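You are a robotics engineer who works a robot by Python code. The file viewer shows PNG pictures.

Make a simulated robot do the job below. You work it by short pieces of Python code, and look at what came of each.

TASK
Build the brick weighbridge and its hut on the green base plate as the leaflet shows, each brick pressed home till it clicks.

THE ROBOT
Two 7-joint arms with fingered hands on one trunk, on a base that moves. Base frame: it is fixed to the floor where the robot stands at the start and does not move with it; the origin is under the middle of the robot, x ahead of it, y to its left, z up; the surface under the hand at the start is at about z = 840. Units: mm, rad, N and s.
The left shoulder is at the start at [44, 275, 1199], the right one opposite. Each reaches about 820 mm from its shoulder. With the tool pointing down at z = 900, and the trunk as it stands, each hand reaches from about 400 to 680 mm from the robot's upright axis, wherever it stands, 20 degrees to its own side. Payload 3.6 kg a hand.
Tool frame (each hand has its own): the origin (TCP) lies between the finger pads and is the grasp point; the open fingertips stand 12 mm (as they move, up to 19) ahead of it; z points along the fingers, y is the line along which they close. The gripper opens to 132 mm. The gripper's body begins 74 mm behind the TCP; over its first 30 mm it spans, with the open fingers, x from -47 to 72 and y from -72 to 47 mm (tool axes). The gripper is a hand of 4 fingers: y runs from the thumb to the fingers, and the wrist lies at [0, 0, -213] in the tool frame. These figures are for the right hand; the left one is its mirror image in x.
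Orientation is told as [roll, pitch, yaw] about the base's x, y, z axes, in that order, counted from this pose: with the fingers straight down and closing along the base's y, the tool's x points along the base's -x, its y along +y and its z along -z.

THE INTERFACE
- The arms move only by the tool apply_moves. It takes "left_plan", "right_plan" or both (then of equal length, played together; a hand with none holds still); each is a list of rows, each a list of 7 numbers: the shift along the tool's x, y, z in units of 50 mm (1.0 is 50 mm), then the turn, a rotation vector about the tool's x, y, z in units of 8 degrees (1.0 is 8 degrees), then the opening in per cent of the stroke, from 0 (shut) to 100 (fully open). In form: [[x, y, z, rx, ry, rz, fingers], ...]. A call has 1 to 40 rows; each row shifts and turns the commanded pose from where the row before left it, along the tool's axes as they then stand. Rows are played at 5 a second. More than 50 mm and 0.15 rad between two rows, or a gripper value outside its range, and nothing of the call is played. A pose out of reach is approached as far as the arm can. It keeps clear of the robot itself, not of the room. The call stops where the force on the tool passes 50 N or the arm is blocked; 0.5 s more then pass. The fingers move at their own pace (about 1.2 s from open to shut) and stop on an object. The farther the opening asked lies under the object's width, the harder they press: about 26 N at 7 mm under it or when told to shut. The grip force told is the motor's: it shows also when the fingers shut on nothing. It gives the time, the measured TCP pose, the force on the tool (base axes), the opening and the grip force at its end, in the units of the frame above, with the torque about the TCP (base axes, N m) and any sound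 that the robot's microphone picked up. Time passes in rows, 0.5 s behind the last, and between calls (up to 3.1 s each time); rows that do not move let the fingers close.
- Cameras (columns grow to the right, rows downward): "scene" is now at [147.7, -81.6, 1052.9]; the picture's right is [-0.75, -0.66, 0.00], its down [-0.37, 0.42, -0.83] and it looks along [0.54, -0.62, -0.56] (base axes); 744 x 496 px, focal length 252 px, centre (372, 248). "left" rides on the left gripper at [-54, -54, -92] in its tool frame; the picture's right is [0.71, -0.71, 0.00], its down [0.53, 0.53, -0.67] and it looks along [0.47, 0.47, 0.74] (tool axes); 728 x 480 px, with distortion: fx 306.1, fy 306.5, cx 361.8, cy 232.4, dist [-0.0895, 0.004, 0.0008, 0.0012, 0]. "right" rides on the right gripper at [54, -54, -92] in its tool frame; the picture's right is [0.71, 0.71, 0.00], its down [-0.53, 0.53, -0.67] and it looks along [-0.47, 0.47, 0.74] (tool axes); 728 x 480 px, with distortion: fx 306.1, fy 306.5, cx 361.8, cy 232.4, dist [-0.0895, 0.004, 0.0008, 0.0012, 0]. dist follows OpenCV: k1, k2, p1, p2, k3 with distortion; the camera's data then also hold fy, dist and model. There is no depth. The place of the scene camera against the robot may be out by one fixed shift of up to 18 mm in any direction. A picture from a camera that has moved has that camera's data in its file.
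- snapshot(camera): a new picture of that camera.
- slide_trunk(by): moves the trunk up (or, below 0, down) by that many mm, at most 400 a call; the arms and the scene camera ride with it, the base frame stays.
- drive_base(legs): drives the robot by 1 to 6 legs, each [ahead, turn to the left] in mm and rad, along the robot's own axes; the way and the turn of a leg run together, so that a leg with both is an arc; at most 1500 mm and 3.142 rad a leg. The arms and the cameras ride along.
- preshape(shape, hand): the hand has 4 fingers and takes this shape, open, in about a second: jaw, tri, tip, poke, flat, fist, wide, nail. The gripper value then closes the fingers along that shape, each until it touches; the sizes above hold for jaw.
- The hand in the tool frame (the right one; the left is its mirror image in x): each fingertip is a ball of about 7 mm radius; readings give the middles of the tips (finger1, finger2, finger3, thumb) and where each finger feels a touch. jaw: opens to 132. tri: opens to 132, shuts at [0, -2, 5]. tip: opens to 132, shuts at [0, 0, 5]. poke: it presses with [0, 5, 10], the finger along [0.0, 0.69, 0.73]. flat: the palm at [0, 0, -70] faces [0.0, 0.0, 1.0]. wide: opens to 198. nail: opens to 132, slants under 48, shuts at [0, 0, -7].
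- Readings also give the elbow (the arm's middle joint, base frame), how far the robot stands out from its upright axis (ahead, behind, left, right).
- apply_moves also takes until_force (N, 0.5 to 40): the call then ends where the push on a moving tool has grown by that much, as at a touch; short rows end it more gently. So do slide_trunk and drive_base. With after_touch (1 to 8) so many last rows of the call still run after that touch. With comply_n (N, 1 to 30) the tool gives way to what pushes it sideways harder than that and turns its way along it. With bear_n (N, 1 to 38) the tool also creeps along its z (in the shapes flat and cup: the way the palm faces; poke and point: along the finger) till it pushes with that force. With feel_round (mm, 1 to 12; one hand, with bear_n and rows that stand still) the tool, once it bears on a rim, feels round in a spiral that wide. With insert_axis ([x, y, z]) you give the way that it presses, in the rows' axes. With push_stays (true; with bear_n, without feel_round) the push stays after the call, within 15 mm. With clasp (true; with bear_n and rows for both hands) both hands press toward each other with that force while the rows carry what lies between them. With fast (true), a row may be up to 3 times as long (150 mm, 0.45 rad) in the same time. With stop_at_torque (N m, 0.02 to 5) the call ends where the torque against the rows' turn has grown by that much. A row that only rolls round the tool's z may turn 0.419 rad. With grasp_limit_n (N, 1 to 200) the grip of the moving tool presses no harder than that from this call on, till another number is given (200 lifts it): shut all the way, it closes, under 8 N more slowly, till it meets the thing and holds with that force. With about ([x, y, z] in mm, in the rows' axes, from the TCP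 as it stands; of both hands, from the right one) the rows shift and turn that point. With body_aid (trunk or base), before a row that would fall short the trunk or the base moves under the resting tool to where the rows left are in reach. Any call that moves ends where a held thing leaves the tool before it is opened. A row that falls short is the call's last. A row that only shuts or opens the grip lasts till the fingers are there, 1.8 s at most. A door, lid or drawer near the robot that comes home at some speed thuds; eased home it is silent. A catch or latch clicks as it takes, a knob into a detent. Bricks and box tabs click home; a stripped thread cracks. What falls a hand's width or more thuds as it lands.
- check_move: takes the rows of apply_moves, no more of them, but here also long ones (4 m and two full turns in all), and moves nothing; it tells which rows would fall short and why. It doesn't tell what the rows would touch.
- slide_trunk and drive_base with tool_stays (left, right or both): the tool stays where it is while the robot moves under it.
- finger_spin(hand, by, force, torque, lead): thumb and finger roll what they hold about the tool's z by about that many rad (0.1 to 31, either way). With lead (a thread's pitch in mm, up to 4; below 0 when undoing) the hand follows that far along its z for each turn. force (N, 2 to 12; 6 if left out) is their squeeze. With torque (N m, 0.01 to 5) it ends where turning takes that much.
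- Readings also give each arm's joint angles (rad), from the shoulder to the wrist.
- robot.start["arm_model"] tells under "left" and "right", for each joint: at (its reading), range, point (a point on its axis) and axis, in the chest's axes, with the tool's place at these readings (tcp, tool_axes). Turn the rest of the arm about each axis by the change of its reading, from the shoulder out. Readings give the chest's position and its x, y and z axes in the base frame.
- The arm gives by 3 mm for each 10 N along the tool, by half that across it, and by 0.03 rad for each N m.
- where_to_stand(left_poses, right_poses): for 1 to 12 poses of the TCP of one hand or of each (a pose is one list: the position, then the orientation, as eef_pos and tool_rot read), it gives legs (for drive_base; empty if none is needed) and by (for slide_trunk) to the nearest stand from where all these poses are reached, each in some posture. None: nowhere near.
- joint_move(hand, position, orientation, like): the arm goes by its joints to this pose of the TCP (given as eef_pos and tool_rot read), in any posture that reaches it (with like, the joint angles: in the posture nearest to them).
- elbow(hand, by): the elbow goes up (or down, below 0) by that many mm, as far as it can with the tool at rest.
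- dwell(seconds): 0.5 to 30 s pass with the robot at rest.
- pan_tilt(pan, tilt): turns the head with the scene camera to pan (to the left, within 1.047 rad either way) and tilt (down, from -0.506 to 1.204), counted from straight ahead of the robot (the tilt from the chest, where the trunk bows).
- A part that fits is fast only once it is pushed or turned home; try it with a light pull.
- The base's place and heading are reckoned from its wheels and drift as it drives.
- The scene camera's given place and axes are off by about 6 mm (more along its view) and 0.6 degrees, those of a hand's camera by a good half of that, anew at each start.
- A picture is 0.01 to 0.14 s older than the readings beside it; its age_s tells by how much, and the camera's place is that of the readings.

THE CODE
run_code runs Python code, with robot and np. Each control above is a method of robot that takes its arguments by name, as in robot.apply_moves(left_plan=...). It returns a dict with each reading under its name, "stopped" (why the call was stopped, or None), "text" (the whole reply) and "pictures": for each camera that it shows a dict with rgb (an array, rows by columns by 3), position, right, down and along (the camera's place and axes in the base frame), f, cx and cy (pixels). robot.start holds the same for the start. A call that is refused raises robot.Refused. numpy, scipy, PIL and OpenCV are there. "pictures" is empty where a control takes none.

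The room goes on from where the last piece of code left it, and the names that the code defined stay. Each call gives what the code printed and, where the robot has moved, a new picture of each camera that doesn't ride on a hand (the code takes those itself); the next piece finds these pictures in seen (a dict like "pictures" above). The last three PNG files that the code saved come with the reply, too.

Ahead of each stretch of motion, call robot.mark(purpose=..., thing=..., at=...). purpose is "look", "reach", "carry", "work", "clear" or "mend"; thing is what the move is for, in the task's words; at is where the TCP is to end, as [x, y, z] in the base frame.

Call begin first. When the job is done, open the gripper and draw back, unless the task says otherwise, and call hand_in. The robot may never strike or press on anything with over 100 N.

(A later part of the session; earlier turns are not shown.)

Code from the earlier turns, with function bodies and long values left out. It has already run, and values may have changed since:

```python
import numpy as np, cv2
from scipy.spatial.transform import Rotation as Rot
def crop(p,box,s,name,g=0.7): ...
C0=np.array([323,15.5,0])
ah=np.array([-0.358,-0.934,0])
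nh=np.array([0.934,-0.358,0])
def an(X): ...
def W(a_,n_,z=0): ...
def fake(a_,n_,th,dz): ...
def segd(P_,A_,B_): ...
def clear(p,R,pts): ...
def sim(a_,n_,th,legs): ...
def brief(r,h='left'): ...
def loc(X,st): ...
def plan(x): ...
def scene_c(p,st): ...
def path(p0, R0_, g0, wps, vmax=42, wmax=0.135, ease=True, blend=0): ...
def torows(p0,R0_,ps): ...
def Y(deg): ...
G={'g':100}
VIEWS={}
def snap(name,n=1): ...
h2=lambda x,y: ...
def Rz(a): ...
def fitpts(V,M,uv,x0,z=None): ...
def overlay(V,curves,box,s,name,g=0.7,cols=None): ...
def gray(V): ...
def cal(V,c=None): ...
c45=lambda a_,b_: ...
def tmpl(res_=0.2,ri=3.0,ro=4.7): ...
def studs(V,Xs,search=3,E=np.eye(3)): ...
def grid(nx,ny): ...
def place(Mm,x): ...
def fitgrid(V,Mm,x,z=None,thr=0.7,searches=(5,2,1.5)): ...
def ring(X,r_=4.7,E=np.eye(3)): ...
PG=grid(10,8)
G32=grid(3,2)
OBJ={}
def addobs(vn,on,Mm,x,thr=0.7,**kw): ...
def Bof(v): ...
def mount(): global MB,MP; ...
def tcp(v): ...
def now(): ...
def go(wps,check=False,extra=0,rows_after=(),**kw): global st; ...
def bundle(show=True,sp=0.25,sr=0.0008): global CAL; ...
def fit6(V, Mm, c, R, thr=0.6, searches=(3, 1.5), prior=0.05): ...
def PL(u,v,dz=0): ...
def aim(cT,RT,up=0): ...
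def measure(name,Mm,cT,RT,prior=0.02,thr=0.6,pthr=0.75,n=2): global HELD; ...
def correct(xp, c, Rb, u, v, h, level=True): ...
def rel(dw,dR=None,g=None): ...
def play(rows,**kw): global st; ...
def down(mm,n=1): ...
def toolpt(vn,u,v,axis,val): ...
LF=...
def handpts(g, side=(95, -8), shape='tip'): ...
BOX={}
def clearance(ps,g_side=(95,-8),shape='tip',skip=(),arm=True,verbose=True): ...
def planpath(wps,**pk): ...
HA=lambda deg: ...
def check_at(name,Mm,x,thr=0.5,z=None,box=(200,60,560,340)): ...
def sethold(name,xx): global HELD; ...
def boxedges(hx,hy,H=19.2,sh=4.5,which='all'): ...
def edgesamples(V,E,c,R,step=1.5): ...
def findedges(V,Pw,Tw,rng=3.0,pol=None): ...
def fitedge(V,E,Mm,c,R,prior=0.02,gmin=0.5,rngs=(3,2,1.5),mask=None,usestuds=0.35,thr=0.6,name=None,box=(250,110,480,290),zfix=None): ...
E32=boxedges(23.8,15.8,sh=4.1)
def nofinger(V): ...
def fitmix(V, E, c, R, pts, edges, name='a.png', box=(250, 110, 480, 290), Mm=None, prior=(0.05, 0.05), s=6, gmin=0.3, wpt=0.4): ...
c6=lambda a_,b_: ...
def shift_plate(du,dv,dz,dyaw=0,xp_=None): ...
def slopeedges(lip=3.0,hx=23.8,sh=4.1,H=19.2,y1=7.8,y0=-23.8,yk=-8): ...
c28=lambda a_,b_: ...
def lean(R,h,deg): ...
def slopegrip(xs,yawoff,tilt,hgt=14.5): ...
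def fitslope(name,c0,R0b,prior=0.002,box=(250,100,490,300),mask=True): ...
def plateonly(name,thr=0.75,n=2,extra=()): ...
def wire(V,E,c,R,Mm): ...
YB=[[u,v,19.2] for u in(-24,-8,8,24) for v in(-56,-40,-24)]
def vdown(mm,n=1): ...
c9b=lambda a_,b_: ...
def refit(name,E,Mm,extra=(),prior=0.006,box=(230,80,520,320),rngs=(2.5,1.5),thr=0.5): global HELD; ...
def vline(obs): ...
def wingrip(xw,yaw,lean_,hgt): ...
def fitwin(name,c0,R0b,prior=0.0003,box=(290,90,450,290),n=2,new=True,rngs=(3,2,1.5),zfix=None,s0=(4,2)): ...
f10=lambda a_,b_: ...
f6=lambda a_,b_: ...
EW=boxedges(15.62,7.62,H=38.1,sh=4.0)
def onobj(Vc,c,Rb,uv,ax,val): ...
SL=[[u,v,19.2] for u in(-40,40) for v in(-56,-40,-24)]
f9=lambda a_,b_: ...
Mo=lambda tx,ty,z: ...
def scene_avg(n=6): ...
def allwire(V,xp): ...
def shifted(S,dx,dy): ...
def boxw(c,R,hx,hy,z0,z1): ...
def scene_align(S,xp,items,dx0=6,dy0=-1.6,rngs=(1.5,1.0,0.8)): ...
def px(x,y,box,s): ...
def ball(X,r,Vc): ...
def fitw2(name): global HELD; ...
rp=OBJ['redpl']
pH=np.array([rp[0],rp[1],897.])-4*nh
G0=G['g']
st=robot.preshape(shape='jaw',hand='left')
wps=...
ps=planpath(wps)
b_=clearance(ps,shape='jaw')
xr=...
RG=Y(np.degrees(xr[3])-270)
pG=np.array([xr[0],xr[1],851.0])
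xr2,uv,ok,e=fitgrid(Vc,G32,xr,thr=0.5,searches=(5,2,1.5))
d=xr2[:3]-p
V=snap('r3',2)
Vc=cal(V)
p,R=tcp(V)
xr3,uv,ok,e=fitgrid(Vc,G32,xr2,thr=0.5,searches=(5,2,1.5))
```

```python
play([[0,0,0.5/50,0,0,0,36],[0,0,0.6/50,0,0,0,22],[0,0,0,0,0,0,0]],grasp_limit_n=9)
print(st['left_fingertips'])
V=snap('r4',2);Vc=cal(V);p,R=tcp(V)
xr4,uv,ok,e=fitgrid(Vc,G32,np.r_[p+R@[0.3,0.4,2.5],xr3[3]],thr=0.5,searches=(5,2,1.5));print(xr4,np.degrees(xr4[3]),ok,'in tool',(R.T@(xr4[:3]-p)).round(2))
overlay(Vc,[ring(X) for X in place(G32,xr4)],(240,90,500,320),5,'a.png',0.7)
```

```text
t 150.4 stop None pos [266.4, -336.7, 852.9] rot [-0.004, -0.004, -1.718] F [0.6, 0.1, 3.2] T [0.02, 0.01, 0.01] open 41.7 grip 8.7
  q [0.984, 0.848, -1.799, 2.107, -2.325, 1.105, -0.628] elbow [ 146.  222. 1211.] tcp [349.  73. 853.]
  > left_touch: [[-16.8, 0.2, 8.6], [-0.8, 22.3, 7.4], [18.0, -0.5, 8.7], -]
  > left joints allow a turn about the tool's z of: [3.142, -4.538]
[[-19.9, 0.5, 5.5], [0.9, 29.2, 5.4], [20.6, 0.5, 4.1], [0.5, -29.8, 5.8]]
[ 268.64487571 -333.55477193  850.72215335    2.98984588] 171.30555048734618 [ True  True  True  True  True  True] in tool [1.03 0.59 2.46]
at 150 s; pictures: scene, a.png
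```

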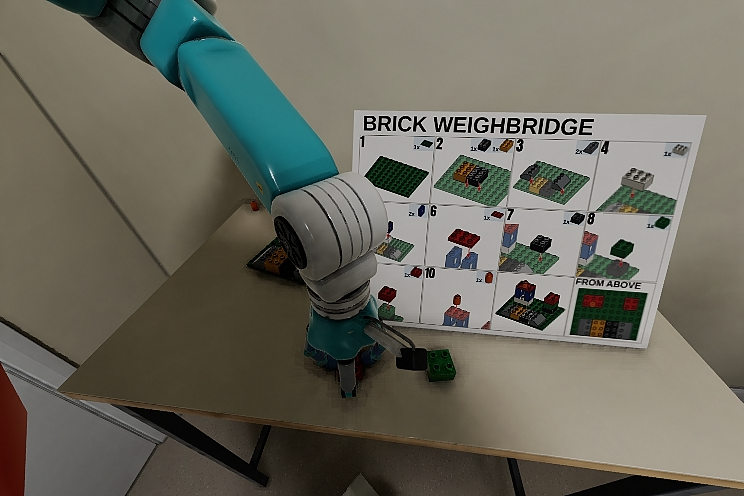

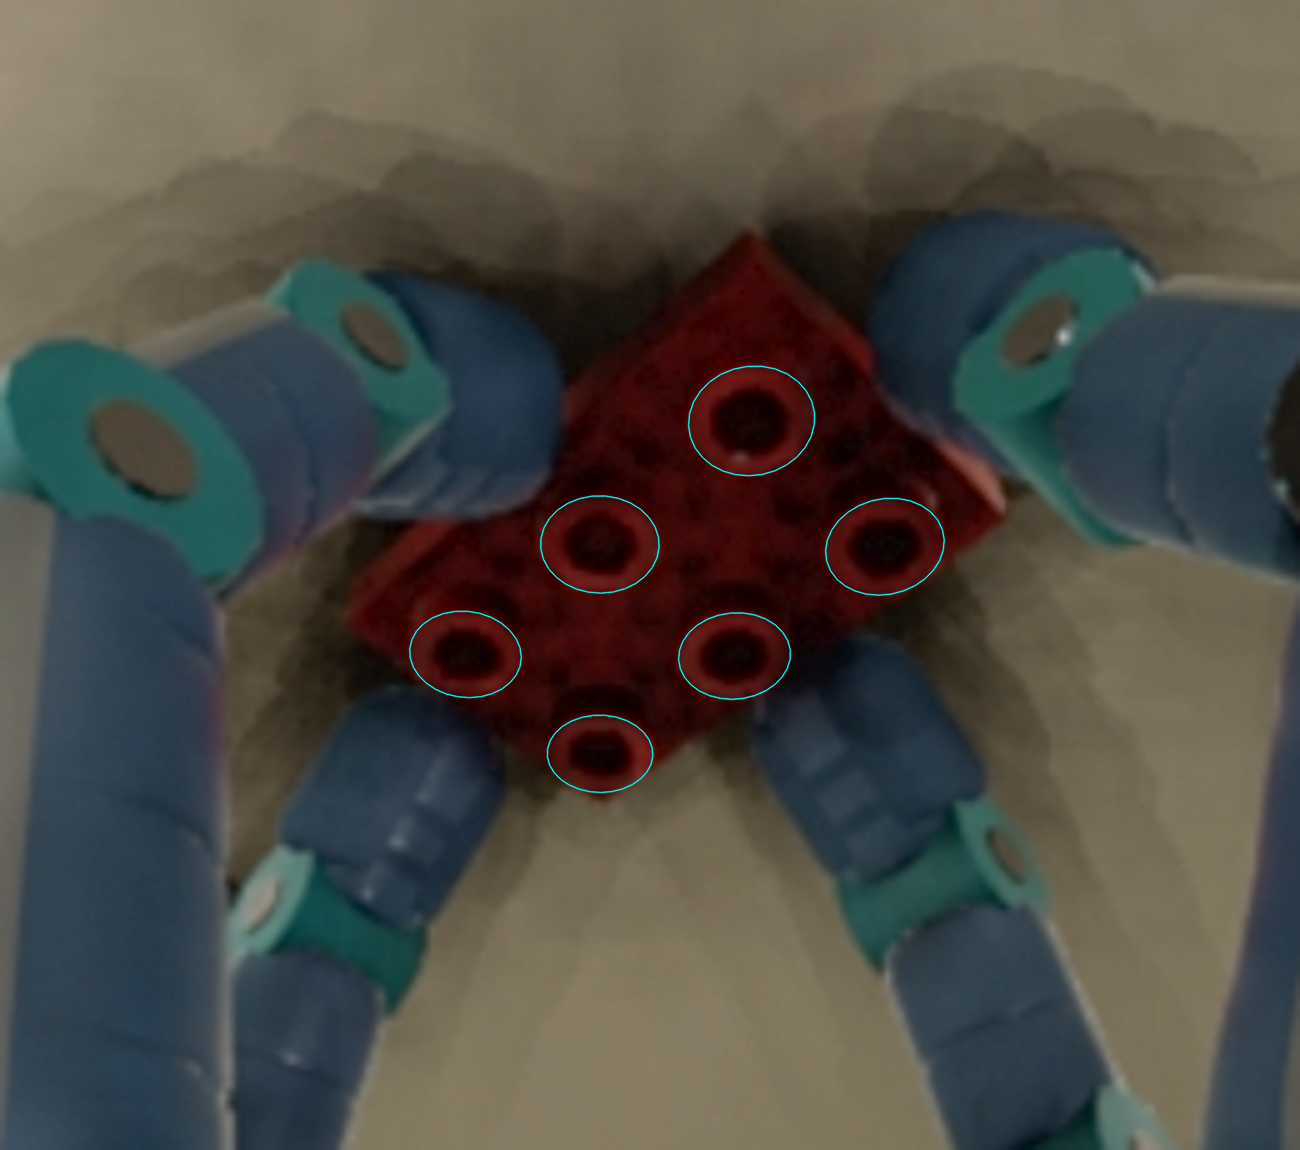

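```python
p,R=now()
robot.mark(purpose='carry',thing='red roof plate',at=[float(x) for x in PL(-40,32,66)])
go([(p+[0,0,8],R,0,4),(p+[0,0,30]-6*ah,R,0,9)])
print(st['left_fingertips'])
V=snap('r5',3);Vc=cal(V);p,R=tcp(V)
xr5,uv,ok,e=fitgrid(Vc,G32,np.r_[p+R@[1,0.6,2.5],xr3[3]],thr=0.5,searches=(5,2,1.5));print(xr5,np.degrees(xr5[3]),ok,e.round(2),'in tool',(R.T@(xr5[:3]-p)).round(2))
ER=boxedges(23.62,15.62,H=6.4,sh=4.0)
print(E32[0],ER[0],len(ER))
c5,R5=fitedge(Vc,ER,G32,xr5[:3],Rz(xr5[3]),prior=0.1,thr=0.5,gmin=0.3,rngs=(2,1.5),mask=nofinger(Vc),name='a.png',box=(290,120,460,270),usestuds=0.15)
print((R.T@(c5-p)).round(2),Rot.from_matrix(R5).as_euler('xyz',degrees=True).round(2))
```

```text
t 152.2 stop None pos [270.4, -331.2, 881.2] rot [-0.004, -0.004, -1.718] F [0.5, 0.3, -0.3] T [-0.01, -0.04, 0.0] open 36.4 grip 9.5
  q [1.025, 0.906, -1.782, 2.203, -2.292, 1.143, -0.618] elbow [ 138.  228. 1231.] tcp [343.  75. 881.]
  > left_touch: [[-15.3, 0.6, 10.7], [-0.5, 22.4, 11.6], [15.9, 1.2, 11.3], [0.3, -24.9, 10.8]]
  > left joints allow a turn about the tool's z of: [3.142, -4.712]
  tcp [ 269.19 -330.98  880.99] err [-0.88 -2.1  -2.2 ] [ 0.0001  0.0001 -0.0017] rows 6
[[-16.8, -0.9, 3.8], [-0.2, 23.8, 4.8], [17.4, 0.3, 3.6], [0.7, -23.7, 3.9]]
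[ 269.18758667 -329.52101265  874.87098547    2.98851287] 171.22917428568982 [ True  True  True  True False  True] [0.18 0.28 0.22 0.52 0.37 0.17] in tool [ 1.46 -0.2   6.11]
([23.8, 15.8, -4.1], [-23.8, 15.8, -4.1], [(0, 0, 1)]) ([23.62, 15.62, -4.0], [-23.62, 15.62, -4.0], [(0, 0, 1)]) 12
  edges {0: (15, -0.23), 1: (14, 0.12), 2: (3, -0.16), 3: (13, 0.15), 5: (1, 0.04), 6: (19, 0.12), 9: (4, 0.02), 10: (6, -0.02)}
[ 1.4  -0.24  6.27] [  0.79   0.15 171.54]
at 152 s; pictures: scene, a.png
```

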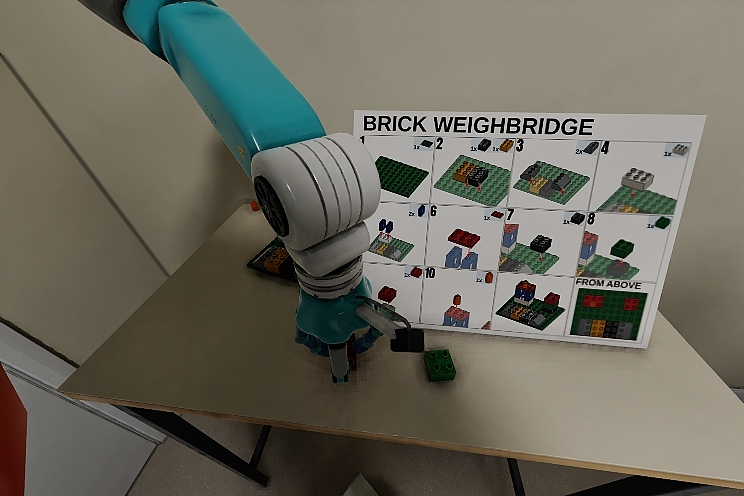

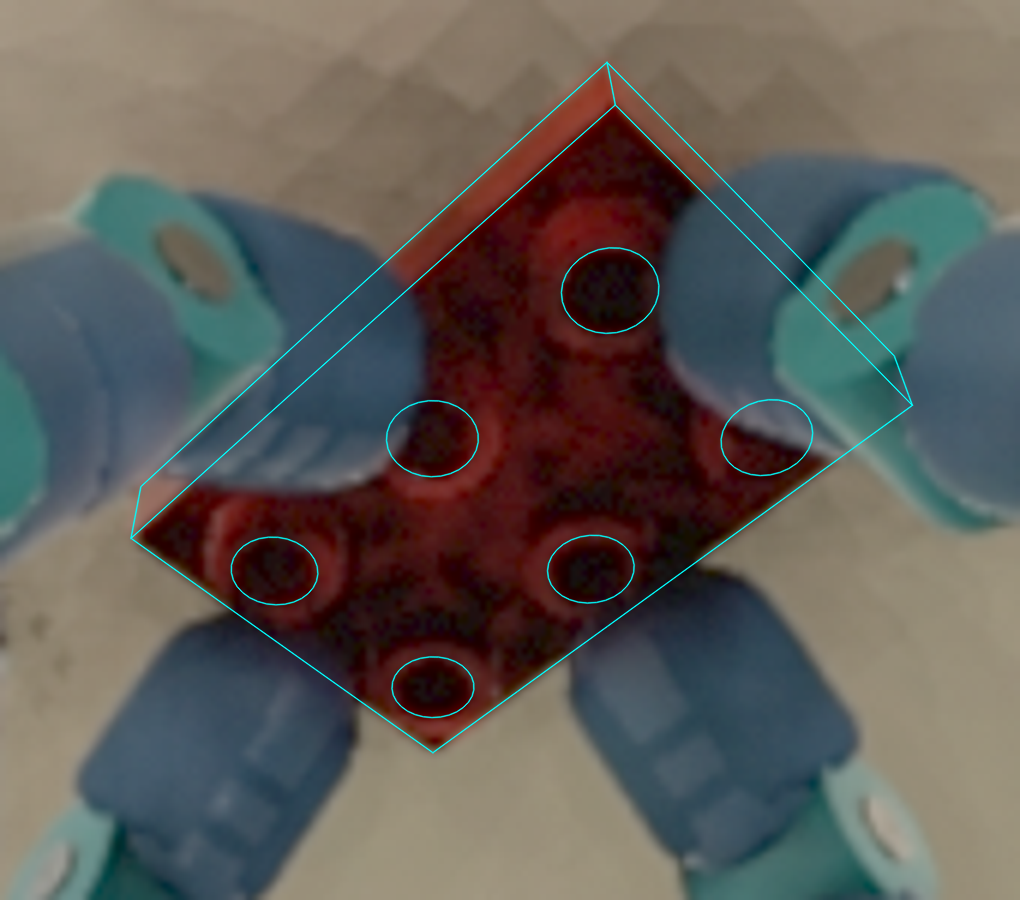

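```python
r=robot.snapshot(camera='left');print(r['text'][:900])
V=snap('r6',3);Vc=cal(V);p,R=tcp(V)
c6,R6=fitedge(Vc,ER,G32,c5,R5,prior=0.1,thr=0.5,gmin=0.3,rngs=(2,1.5),mask=nofinger(Vc),name='a.png',box=(290,120,460,270),usestuds=0.15)
print((R.T@(c6-p)).round(2),Rot.from_matrix(R6).as_euler('xyz',degrees=True).round(2))
print(np.abs(VIEWS['r6']['rgb'].astype(float)-VIEWS['r5']['rgb']).mean())
Sx=scene_avg(6);crop(Sx,(290,300,400,400),10,'b.png',0.6)
```

```text
taken
  edges {0: (14, -0.3), 1: (14, 0.16), 2: (3, -0.16), 3: (13, 0.13), 5: (1, 0.06), 6: (20, 0.09), 9: (4, 0.0), 10: (6, 0.04)}
[ 1.43 -0.22  6.32] [  0.81   0.13 171.57]
2.0622891865079365
at 152 s; pictures: a.png, b.png
```

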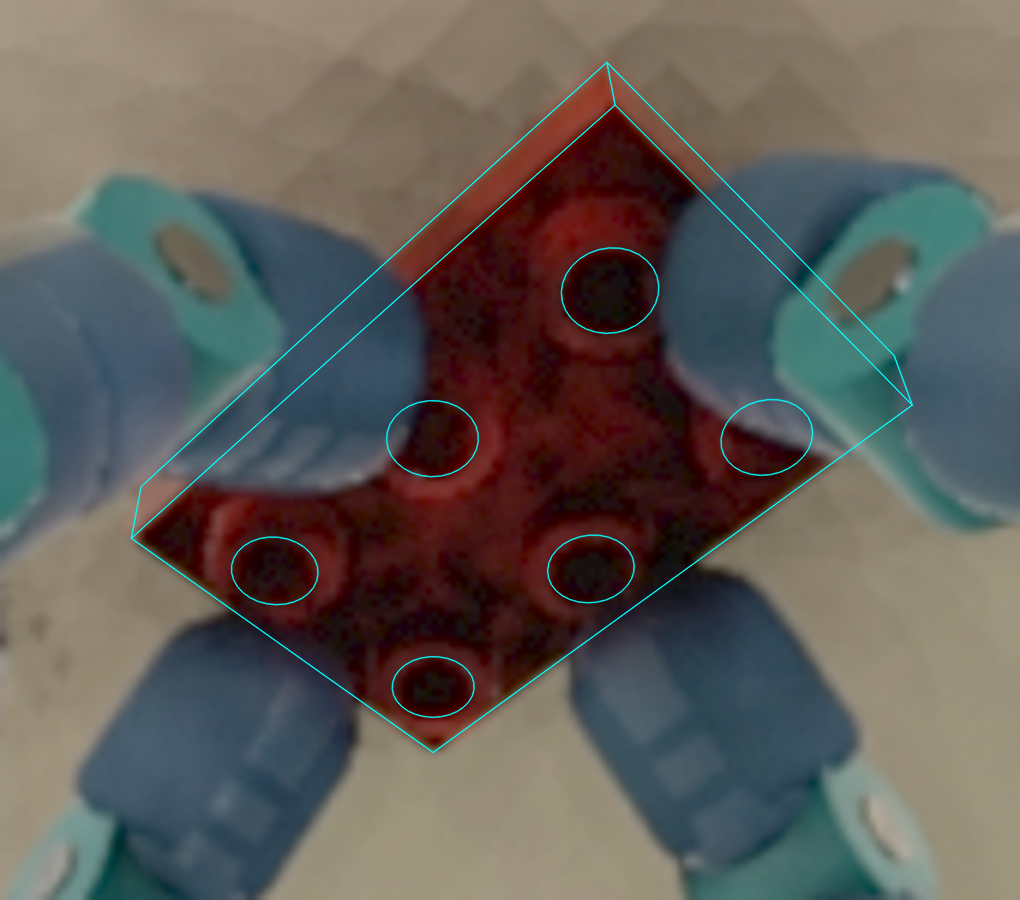

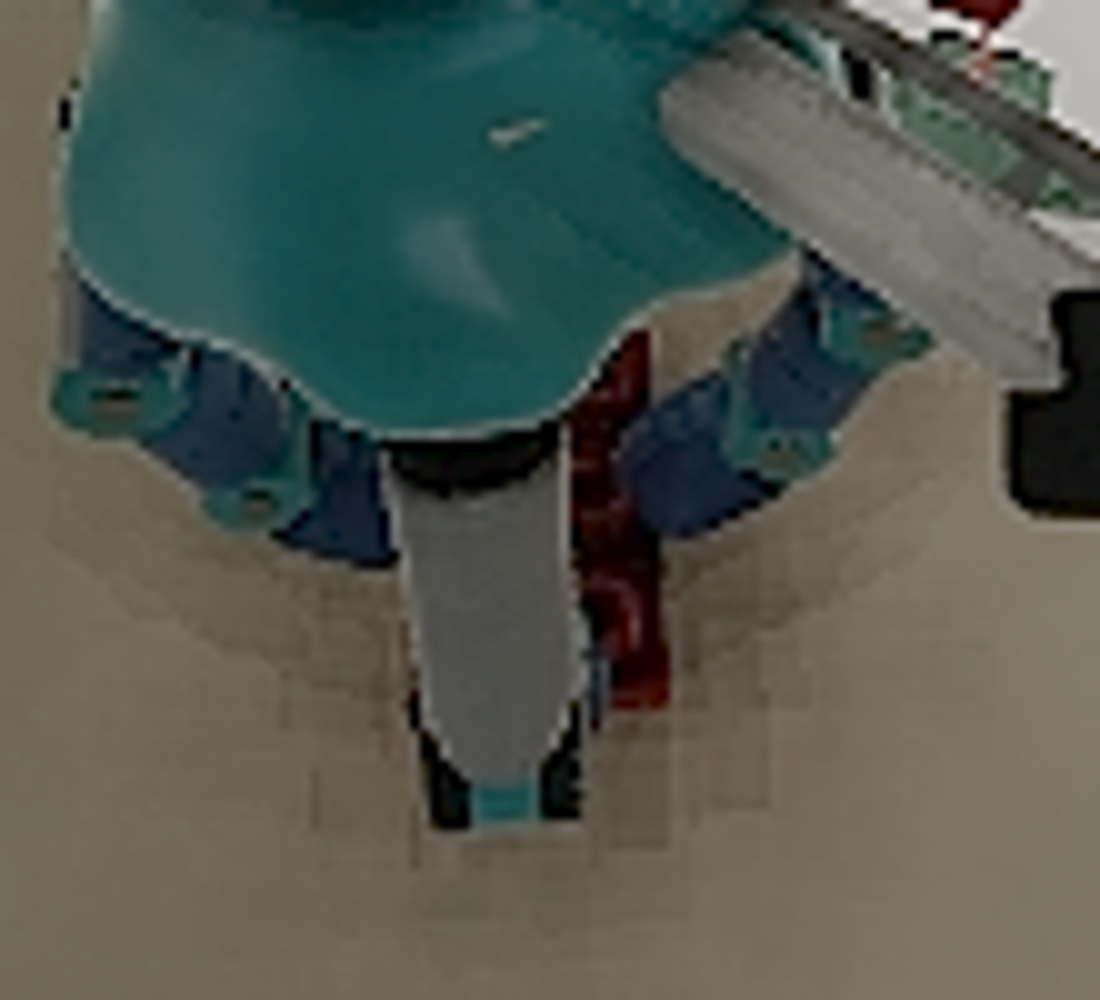

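```python
HELD=[R.T@(c6-p),R.T@R6]
RT=Rz(OBJ['plate'][3]);cT=PL(-40,32,63.8)
pT,RTt=aim(cT,RT,9);print(pT,an(pT),Rot.from_matrix(RTt@Y(0).T).as_euler('xyz',degrees=True))
wps=[(W(285,100,884),Y(-84),0),(W(215,160,890),Y(-62),0)]
ps=planpath(wps,vmax=30,wmax=0.11);clearance([(a_,b_,28) for a_,b_,_ in ps],shape='jaw',skip=('redpl',))
r=go(wps,vmax=30,wmax=0.11)
print(st['left_fingertips'])
V=snap('r7',3);Vc=cal(V);p,R=tcp(V)
c7,R7=fitedge(Vc,ER,G32,p+R@HELD[0],R@HELD[1],prior=0.1,thr=0.5,gmin=0.3,rngs=(3,2,1.5),mask=nofinger(Vc),name='a.png',box=(290,120,460,270),usestuds=0.15)
print((R.T@(c7-p)).round(2),Rot.from_matrix(R7).as_euler('xyz',degrees=True).round(2))
```

```text
[ 560.18166378 -264.92840779  929.40250241] [177. 322. 929.] [ -0.32936978   0.63108652 -35.30283151]
{'leaflet': (30.7, 3), 'table': (29.6, 0), 'black': (26.7, 6), 'yellow': (35.3, 6), 'plate': (34.5, 6), 'slopeR': (21.7, 6), '-ik': (-0.0, 6)} q [ 0.89  1.39 -1.75  2.21 -2.24  0.9  -0.43] elbow [   4.  198. 1297.]
t 154.1 stop None pos [394.5, -241.9, 890.1] rot [0.0, -0.001, -1.083] F [-0.3, -0.3, -0.3] T [0.0, 0.0, -0.03] open 36.4 grip 9.1
  q [0.904, 1.398, -1.752, 2.217, -2.234, 0.895, -0.429] elbow [   4.  198. 1299.] tcp [215. 159. 890.]
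  > left_touch: [[-15.1, 0.9, 11.4], [-0.7, 22.6, 10.9], [15.5, 1.7, 11.4], [0.4, -24.5, 10.7]]
  > left joints allow a turn about the tool's z of: [2.967, -3.665]
  tcp [ 396.14 -241.69  890.29] err [0.67 0.9  0.29] [-0.0019  0.0002 -0.0003] rows 7
[[-16.8, -0.9, 3.8], [-0.2, 23.8, 4.8], [17.4, 0.3, 3.6], [0.7, -23.7, 3.9]]
  edges {0: (14, -0.35), 1: (14, 0.12), 2: (3, -0.12), 3: (12, 0.07), 5: (2, -0.56), 6: (20, 0.11), 9: (4, -0.04), 10: (6, 0.05)}
[ 1.39 -0.26  6.35] [   0.73    0.18 -151.95]
at 154 s; pictures: scene, a.png
```

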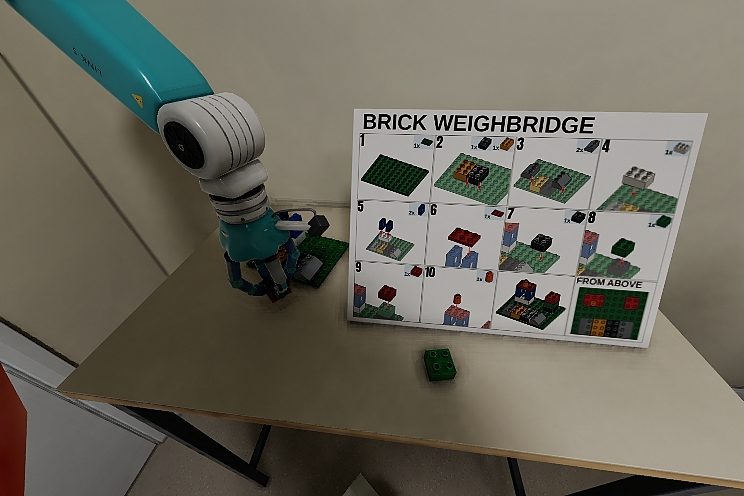

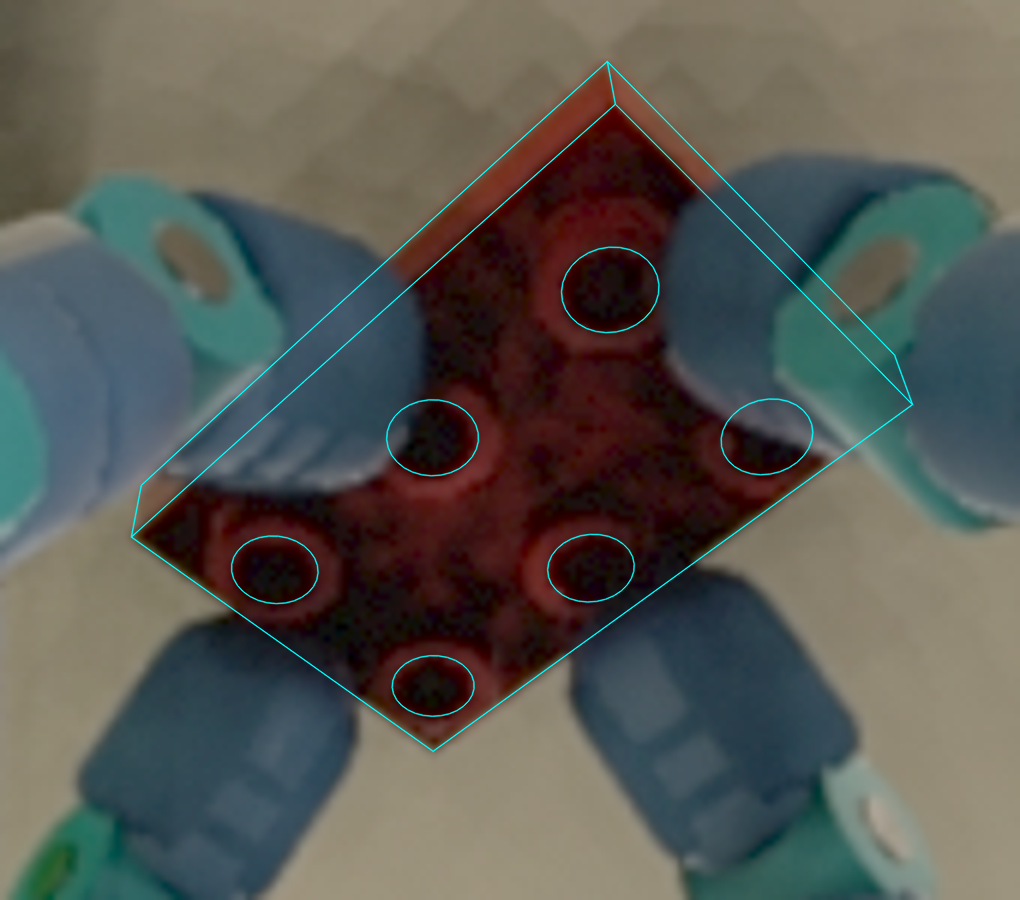

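```python
HELD=[R.T@(c7-p),R.T@R7]
pT,RTt=aim(cT,RT,9)
wps=[(W(195,235,932),Y(-46),0),(W(180,295,943),Y(-37),0),(pT+[0,0,8],RTt,0,20),(pT,RTt,0,10)]
ps=planpath(wps,vmax=32,wmax=0.11);clearance([(a_,b_,28) for a_,b_,_ in ps],shape='jaw',skip=('redpl',))
BOX.pop('redpl',None)
r=go(wps,vmax=32,wmax=0.11,extra=1)
WN=[[u_,v_,57.4] for u_ in(-56,-24) for v_ in (24,40)]
def fitroof(name):
    Vc,xp,c,Rb,cv=plateonly(name,extra=[YB[:6],SL],n=3);Rp=Rz(xp[3]);p,R=tcp(VIEWS[name])
    c2,R2=fitedge(Vc,ER,G32,c,Rb,prior=0.03,thr=0.5,gmin=0.3,rngs=(2,1.5),mask=nofinger(Vc),usestuds=0.15)
    print('FIT',(Rp.T@(c2-xp[:3])).round(2),Rot.from_matrix(Rp.T@R2).as_euler('xyz',degrees=True).round(2),'in tool',(R.T@(c2-p)).round(2))
    ww=wire(Vc,EW,xp[:3]+Rp@[-24,32,57.4],Rp@Rz(-np.pi/2),np.zeros((0,3)))+wire(Vc,EW,xp[:3]+Rp@[-56,32,57.4],Rp@Rz(-np.pi/2),np.zeros((0,3)))
    w2=wire(Vc,ER,c2,R2,G32)
    overlay(Vc,cv+ww+w2,(250,40,490,280),5,'a.png',0.6,cols=[(0,255,255)]*(len(cv)+len(ww))+[(255,255,0)]*len(w2))
    return Vc,xp,c2,R2
Vc,xp,c,Rb=fitroof('r8')
```

```text
{'leaflet': (31.5, 1), 'black': (20.2, 0), 'yellow': (27.8, 0), 'plate': (36.4, 0), 'slopeR': (18.8, 0), 'slopeL': (37.8, 1), 'win1': (8.9, 7), 'win2': (9.1, 7), '-ik': (-0.0, 7)} q [ 1.03  1.48 -1.68  1.73 -1.59  0.86 -0.75] elbow [  -1.  197. 1332.]
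t 156.1 stop None pos [559.4, -265.8, 931.5] rot [0.001, 0.011, -0.618] F [0.7, 0.0, 0.3] T [-0.04, 0.01, -0.04] open 36.4 grip 8.9
  q [1.014, 1.471, -1.653, 1.735, -1.604, 0.869, -0.737] elbow [   1.  195. 1331.] tcp [178. 322. 932.]
  > left_touch: [[-14.9, 0.1, 11.0], [-0.8, 21.6, 11.2], [16.0, 0.8, 11.0], [-0.1, -24.6, 11.2]]
  > left joints allow a turn about the tool's z of: [2.269, -3.665]
  tcp [ 559.36 -266.67  931.63] err [-0.81 -1.78  2.19] [ 0.0034 -0.0035 -0.0034] rows 9
plate [ 508.21 -278.1   851.5 ] -125.18 26 0.25 held in plate axes [-38.57  33.76  73.79] [ 0.05  0.28 -0.23]
  edges {0: (13, -0.22), 1: (8, 0.03), 2: (1, 0.76), 3: (12, -0.08), 5: (3, 0.09), 6: (21, 0.1), 9: (4, 0.1)}
FIT [-37.96  34.03  74.56] [ 1.49 -0.73  0.84] in tool [ 1.13 -0.87  5.58]
at 156 s; pictures: scene, a.png
```

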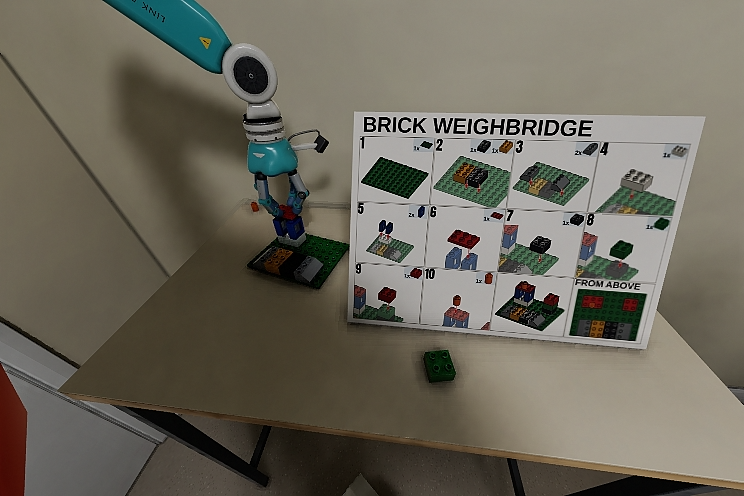

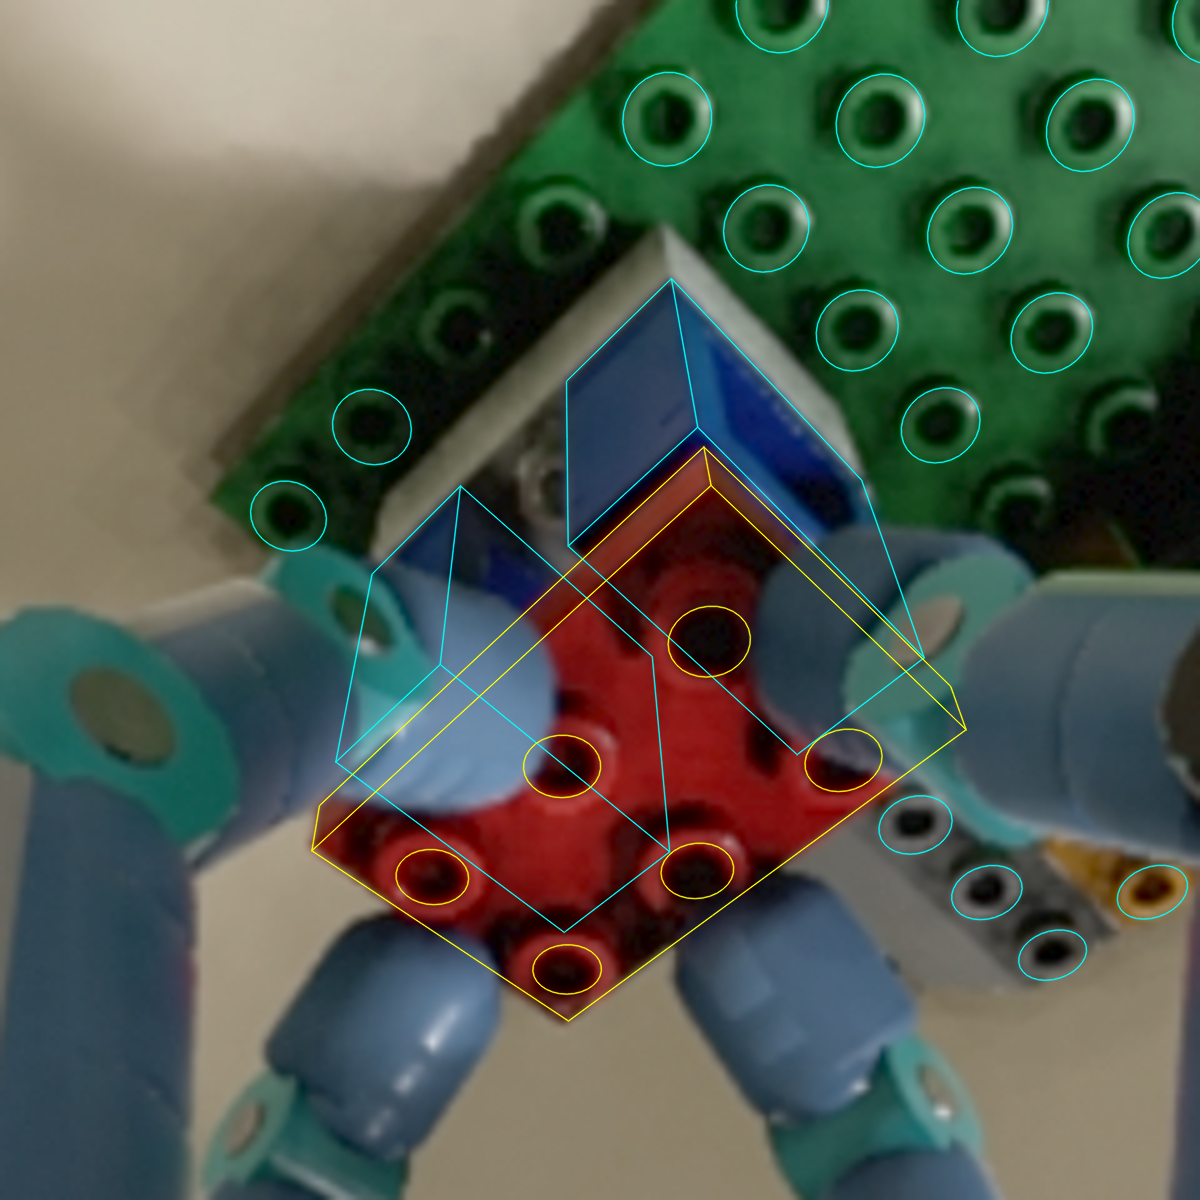

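```python
OBJ['plate']=xp.copy()
robot.mark(purpose='work',thing='red roof plate',at=[float(x) for x in pT+[0,0,-9]])
play([shift_plate(-1.6,-1.8,-4.6,-0.1),[0,0,0,0,0,0,0]])
Vc,xp,c,Rb=fitroof('r9')
crop(Vc,(300,110,450,260),8,'b.png',0.6)
```

```text
t 156.7 stop None pos [558.1, -264.4, 926.0] rot [0.001, 0.011, -0.618] F [0.9, 1.1, -0.5] T [0.01, 0.0, -0.04] open 36.4 grip 8.8
  q [1.004, 1.47, -1.656, 1.737, -1.613, 0.859, -0.731] elbow [  -2.  197. 1334.] tcp [177. 320. 926.]
  > left_touch: [[-14.7, -0.1, 10.9], [-1.1, 21.7, 10.9], [16.1, 1.4, 10.2], [0.3, -24.9, 10.7]]
  > left joints allow a turn about the tool's z of: [2.269, -3.665]
plate [ 507.67 -277.61  851.54] -125.09 27 0.21 held in plate axes [-39.63  31.49  69.46] [-0.04  0.4  -0.26]
  edges {0: (13, -0.24), 1: (10, 0.01), 2: (1, 0.8), 3: (12, 0.0), 5: (3, -0.04), 6: (21, 0.14), 9: (4, 0.08)}
FIT [-39.08  31.77  70.18] [ 1.25 -0.48  0.71] in tool [ 1.12 -0.81  5.62]
at 157 s; pictures: scene, a.png, b.png
```

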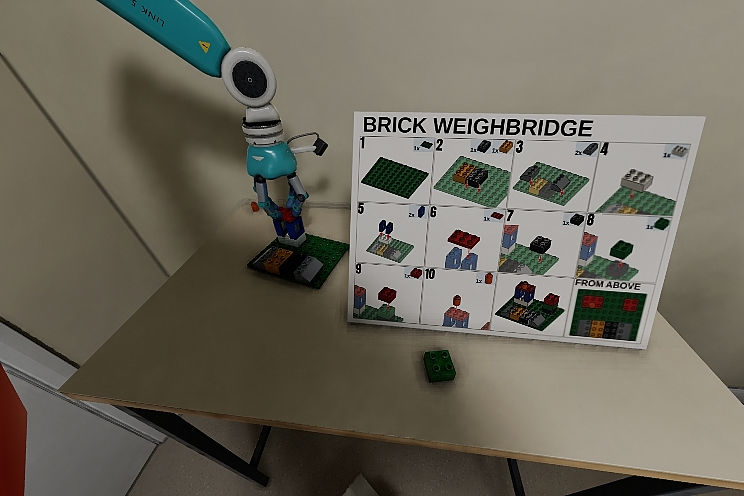

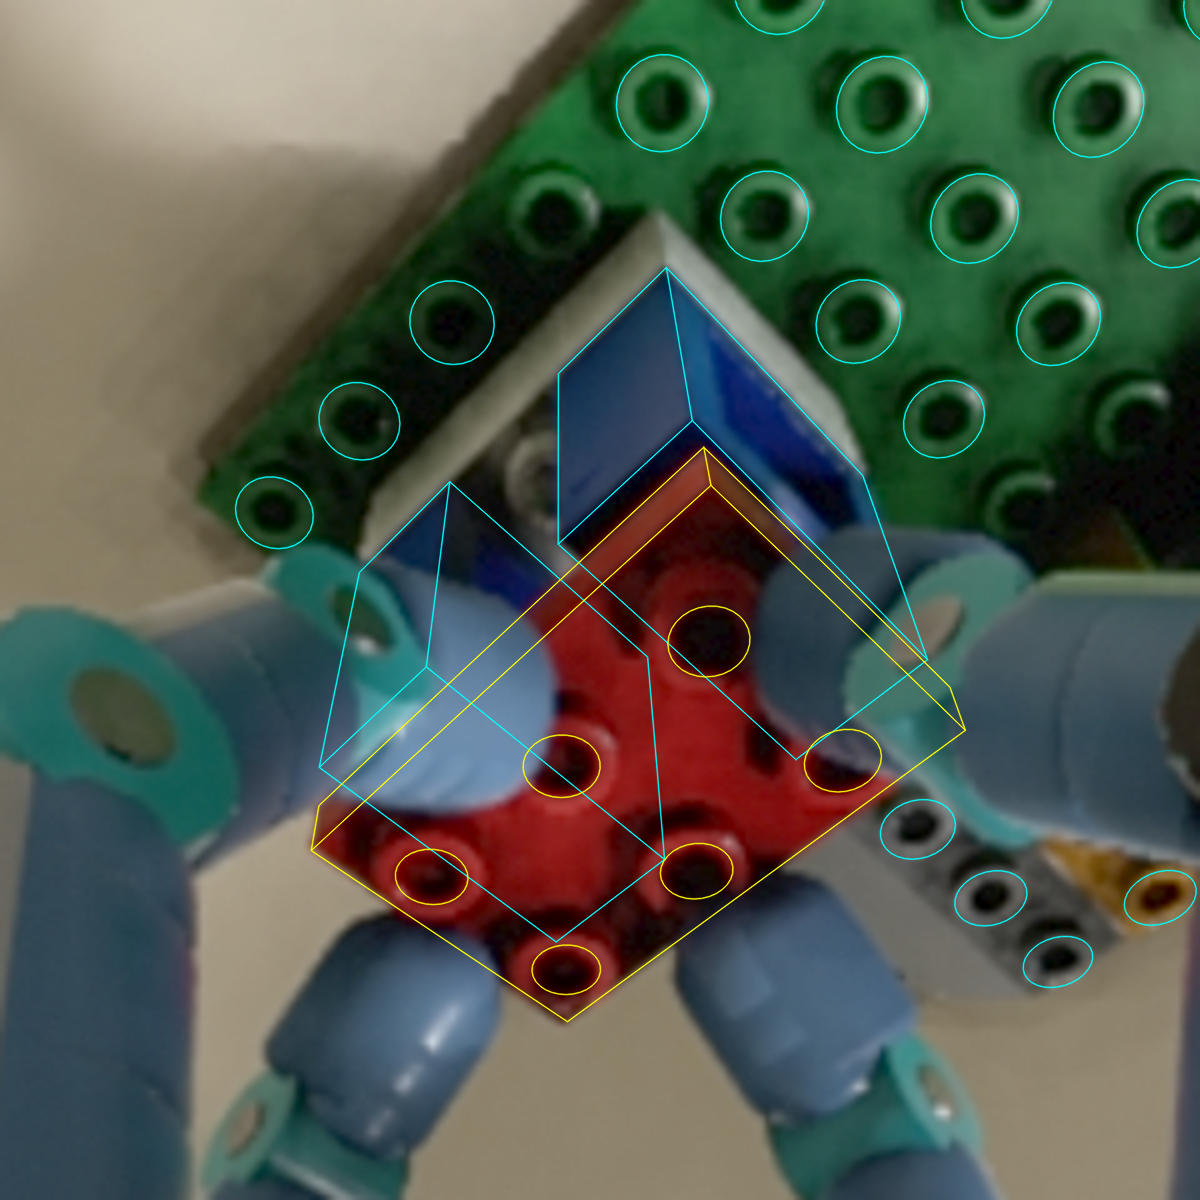

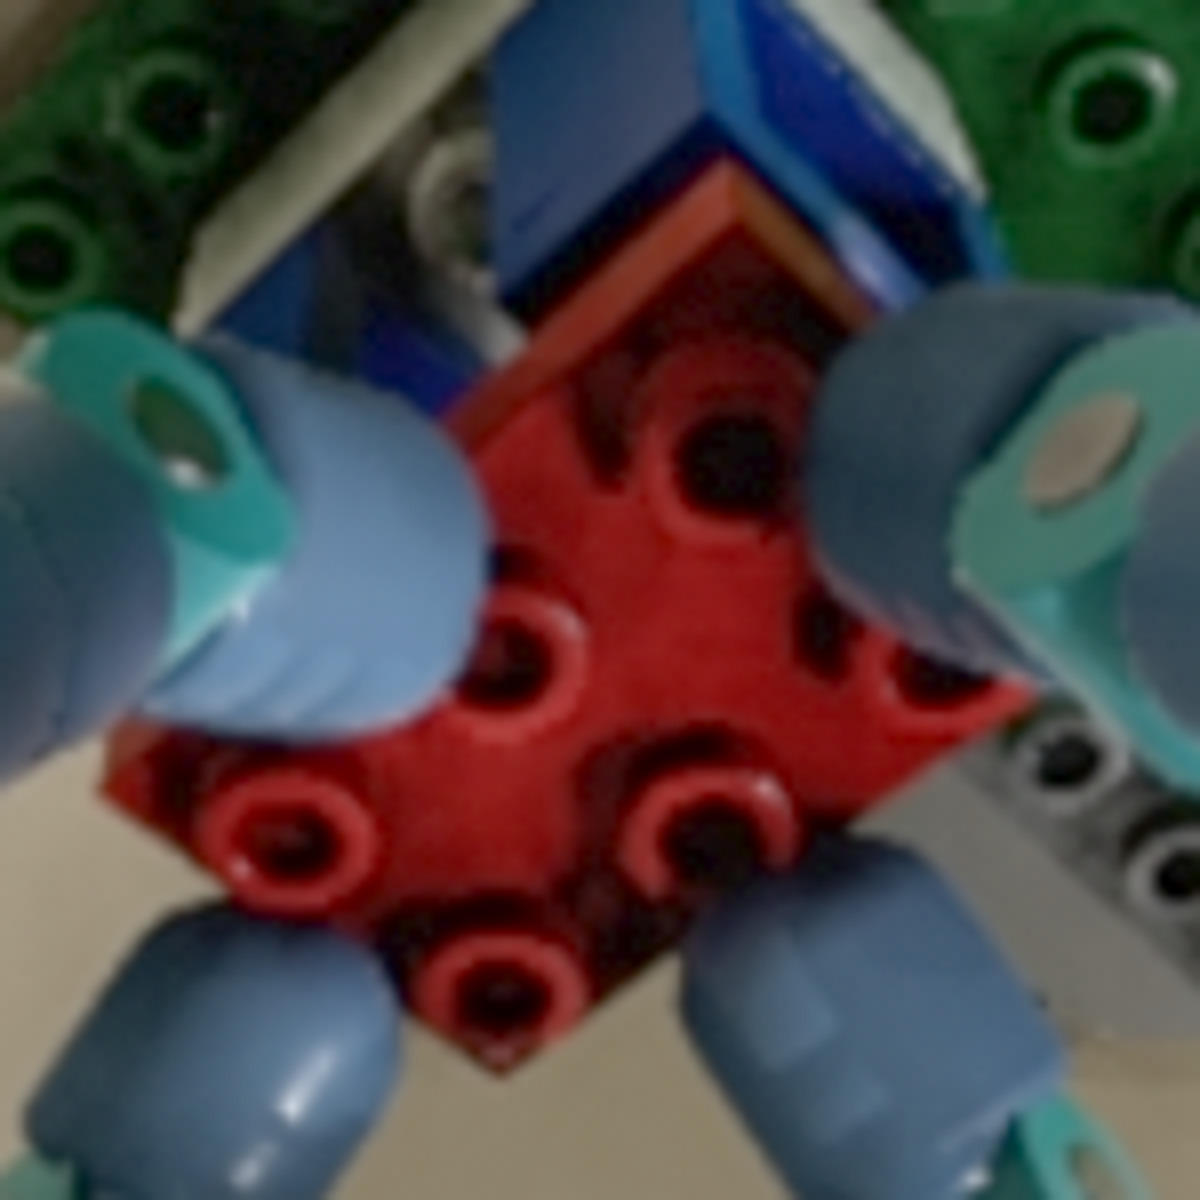

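```python
OBJ['plate']=xp.copy()
r=play([shift_plate(-0.55,0.35,-0.8,-0.1)]+vdown(1.3,13),until_force=16)
print(st['left_fingertips'])
p,R=now();HELD0=[h.copy() for h in HELD]
V=snap('r10',3);Vc=cal(V)
xp,uv,okP,e=fitgrid(Vc,np.vstack([PG,np.array(YB[:6],float),np.array(SL,float)]),OBJ['plate'],thr=0.75,searches=(3,1.5,1.5));Rp=Rz(xp[3])
xr,uv,ok,e=fitgrid(Vc,G32,np.r_[xp[:3]+Rp@[-40,32,64.5],xp[3]],thr=0.5,searches=(4,2,1.5));print((Rp.T@(xr[:3]-xp[:3])).round(2),np.degrees(xr[3]-xp[3]),ok,e.round(2))
overlay(Vc,wire(Vc,ER,xp[:3]+Rp@[-40,32,63.8],Rp,G32),(300,110,460,280),7,'a.png',0.6)
```

```text
t 159.7 stop stopped in row 12 (left hand): the force on the tool changed by as much as was asked; the commanded pose now lies on the row's line, as far along as the tool got pos [559.8, -264.6, 920.3] rot [-0.001, 0.008, -0.618] F [1.2, -0.2, 4.2] T [0.0, 0.03, -0.03] open 37.4 grip 8.8
  q [0.99, 1.456, -1.653, 1.716, -1.616, 0.848, -0.737] elbow [  -1.  197. 1325.] tcp [177. 321. 920.]
  > left_touch: [[-15.2, 1.5, 10.8], [0.3, 21.9, 11.0], [16.1, -3.3, 11.1], [0.3, -25.3, 9.8]]
  > left joints allow a turn about the tool's z of: [2.269, -3.665]
  > heard: click
  > stopped in row 12 (left hand): the force on the tool changed by as much as was asked; the commanded pose now lies on the row's line, as far along as the tool got
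[[-15.7, -0.2, 3.0], [-0.2, 23.8, 4.8], [17.4, 0.3, 3.6], [0.3, -24.0, 2.8]]
[-39.54  32.14  64.61] -0.4545942368447064 [ True  True  True  True  True  True] [0.31 0.21 0.71 0.6  0.73 0.7 ]
at 160 s; pictures: scene, a.png
```

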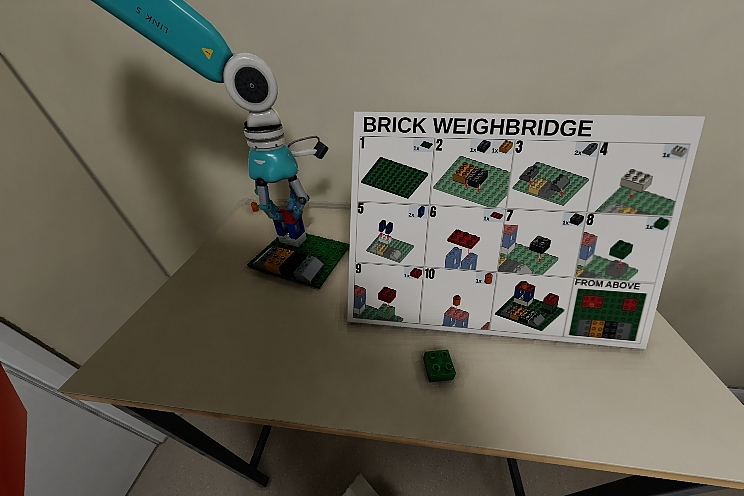

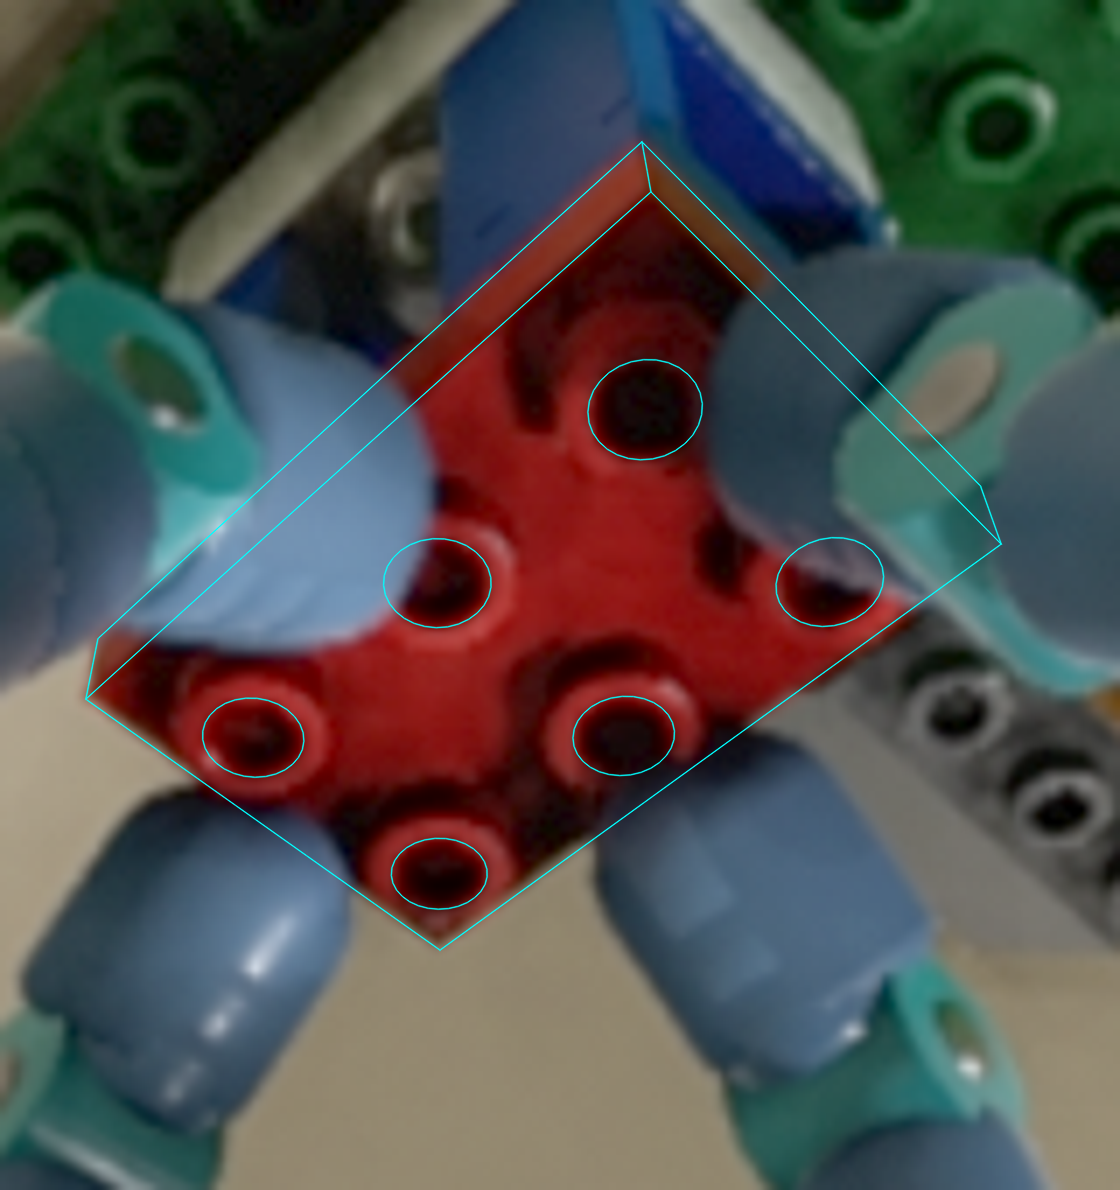

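```python
OBJ['plate']=np.array([508.6,-278.0,850.8,np.radians(-125.15)])
BOX['roof']=(PL(-40,32),OBJ['plate'][3],24,16,915)
print(LF.shape,an(LF.min(0)),C0,nh,ah)
L_=np.stack([(LF-C0)@ah,(LF-C0)@nh,LF[:,2]],1);print(L_.min(0),L_.max(0))
print(an(PL(48,32)),an(PL(-40,24)),an(np.array(st['right_eef_pos'])),an(np.array(st['right_elbow'])))
print(list(VIEWS.keys()))
```

```text
(2450, 3) [807. 155. 840.] [323.   15.5   0. ] [ 0.934 -0.358  0.   ] [-0.358 -0.934  0.   ]
[330.1716  136.07072 840.     ] [ 756.39312  287.14924 1102.     ]
[262. 298. 851.] [175. 311. 851.] [ 966. -196. 1290.] [ 925. -456. 1385.]
['or1', 'or2', 'or3', 'or4', 'or5', 'or6', 'or7', 'or8', 'or9', 'or10', 'bk1', 'bk2', 'bk3', 'bk4', 'bk5', 'bk6', 'sn1', 'sn2', 'sn3', 'sn4', 'sn5', 'sn6', 'sf1', 'sf2', 'sf3', 'sf4', 'sf5', 'sf6', 'wh1', 'wh2', 'wh3', 'wh4', 'wh5', 'wh6', 'wh7', 'wh8', 'wh9', 'tmp', 'wh10', 'wf1', 'wf2', 'wf3', 'wf4', 'w5', 'w6', 'w7', 'w8', 'n1', 'n2', 'n3', 'n4', 'n5', 'n6', 'n7', 'n8', 'n9', 'n10', 'r1', 'r2', 'r3', 'r4', 'r5', 'r6', 'r7', 'r8', 'r9', 'r10']
at 160 s; pictures: none, as the robot has not moved
```

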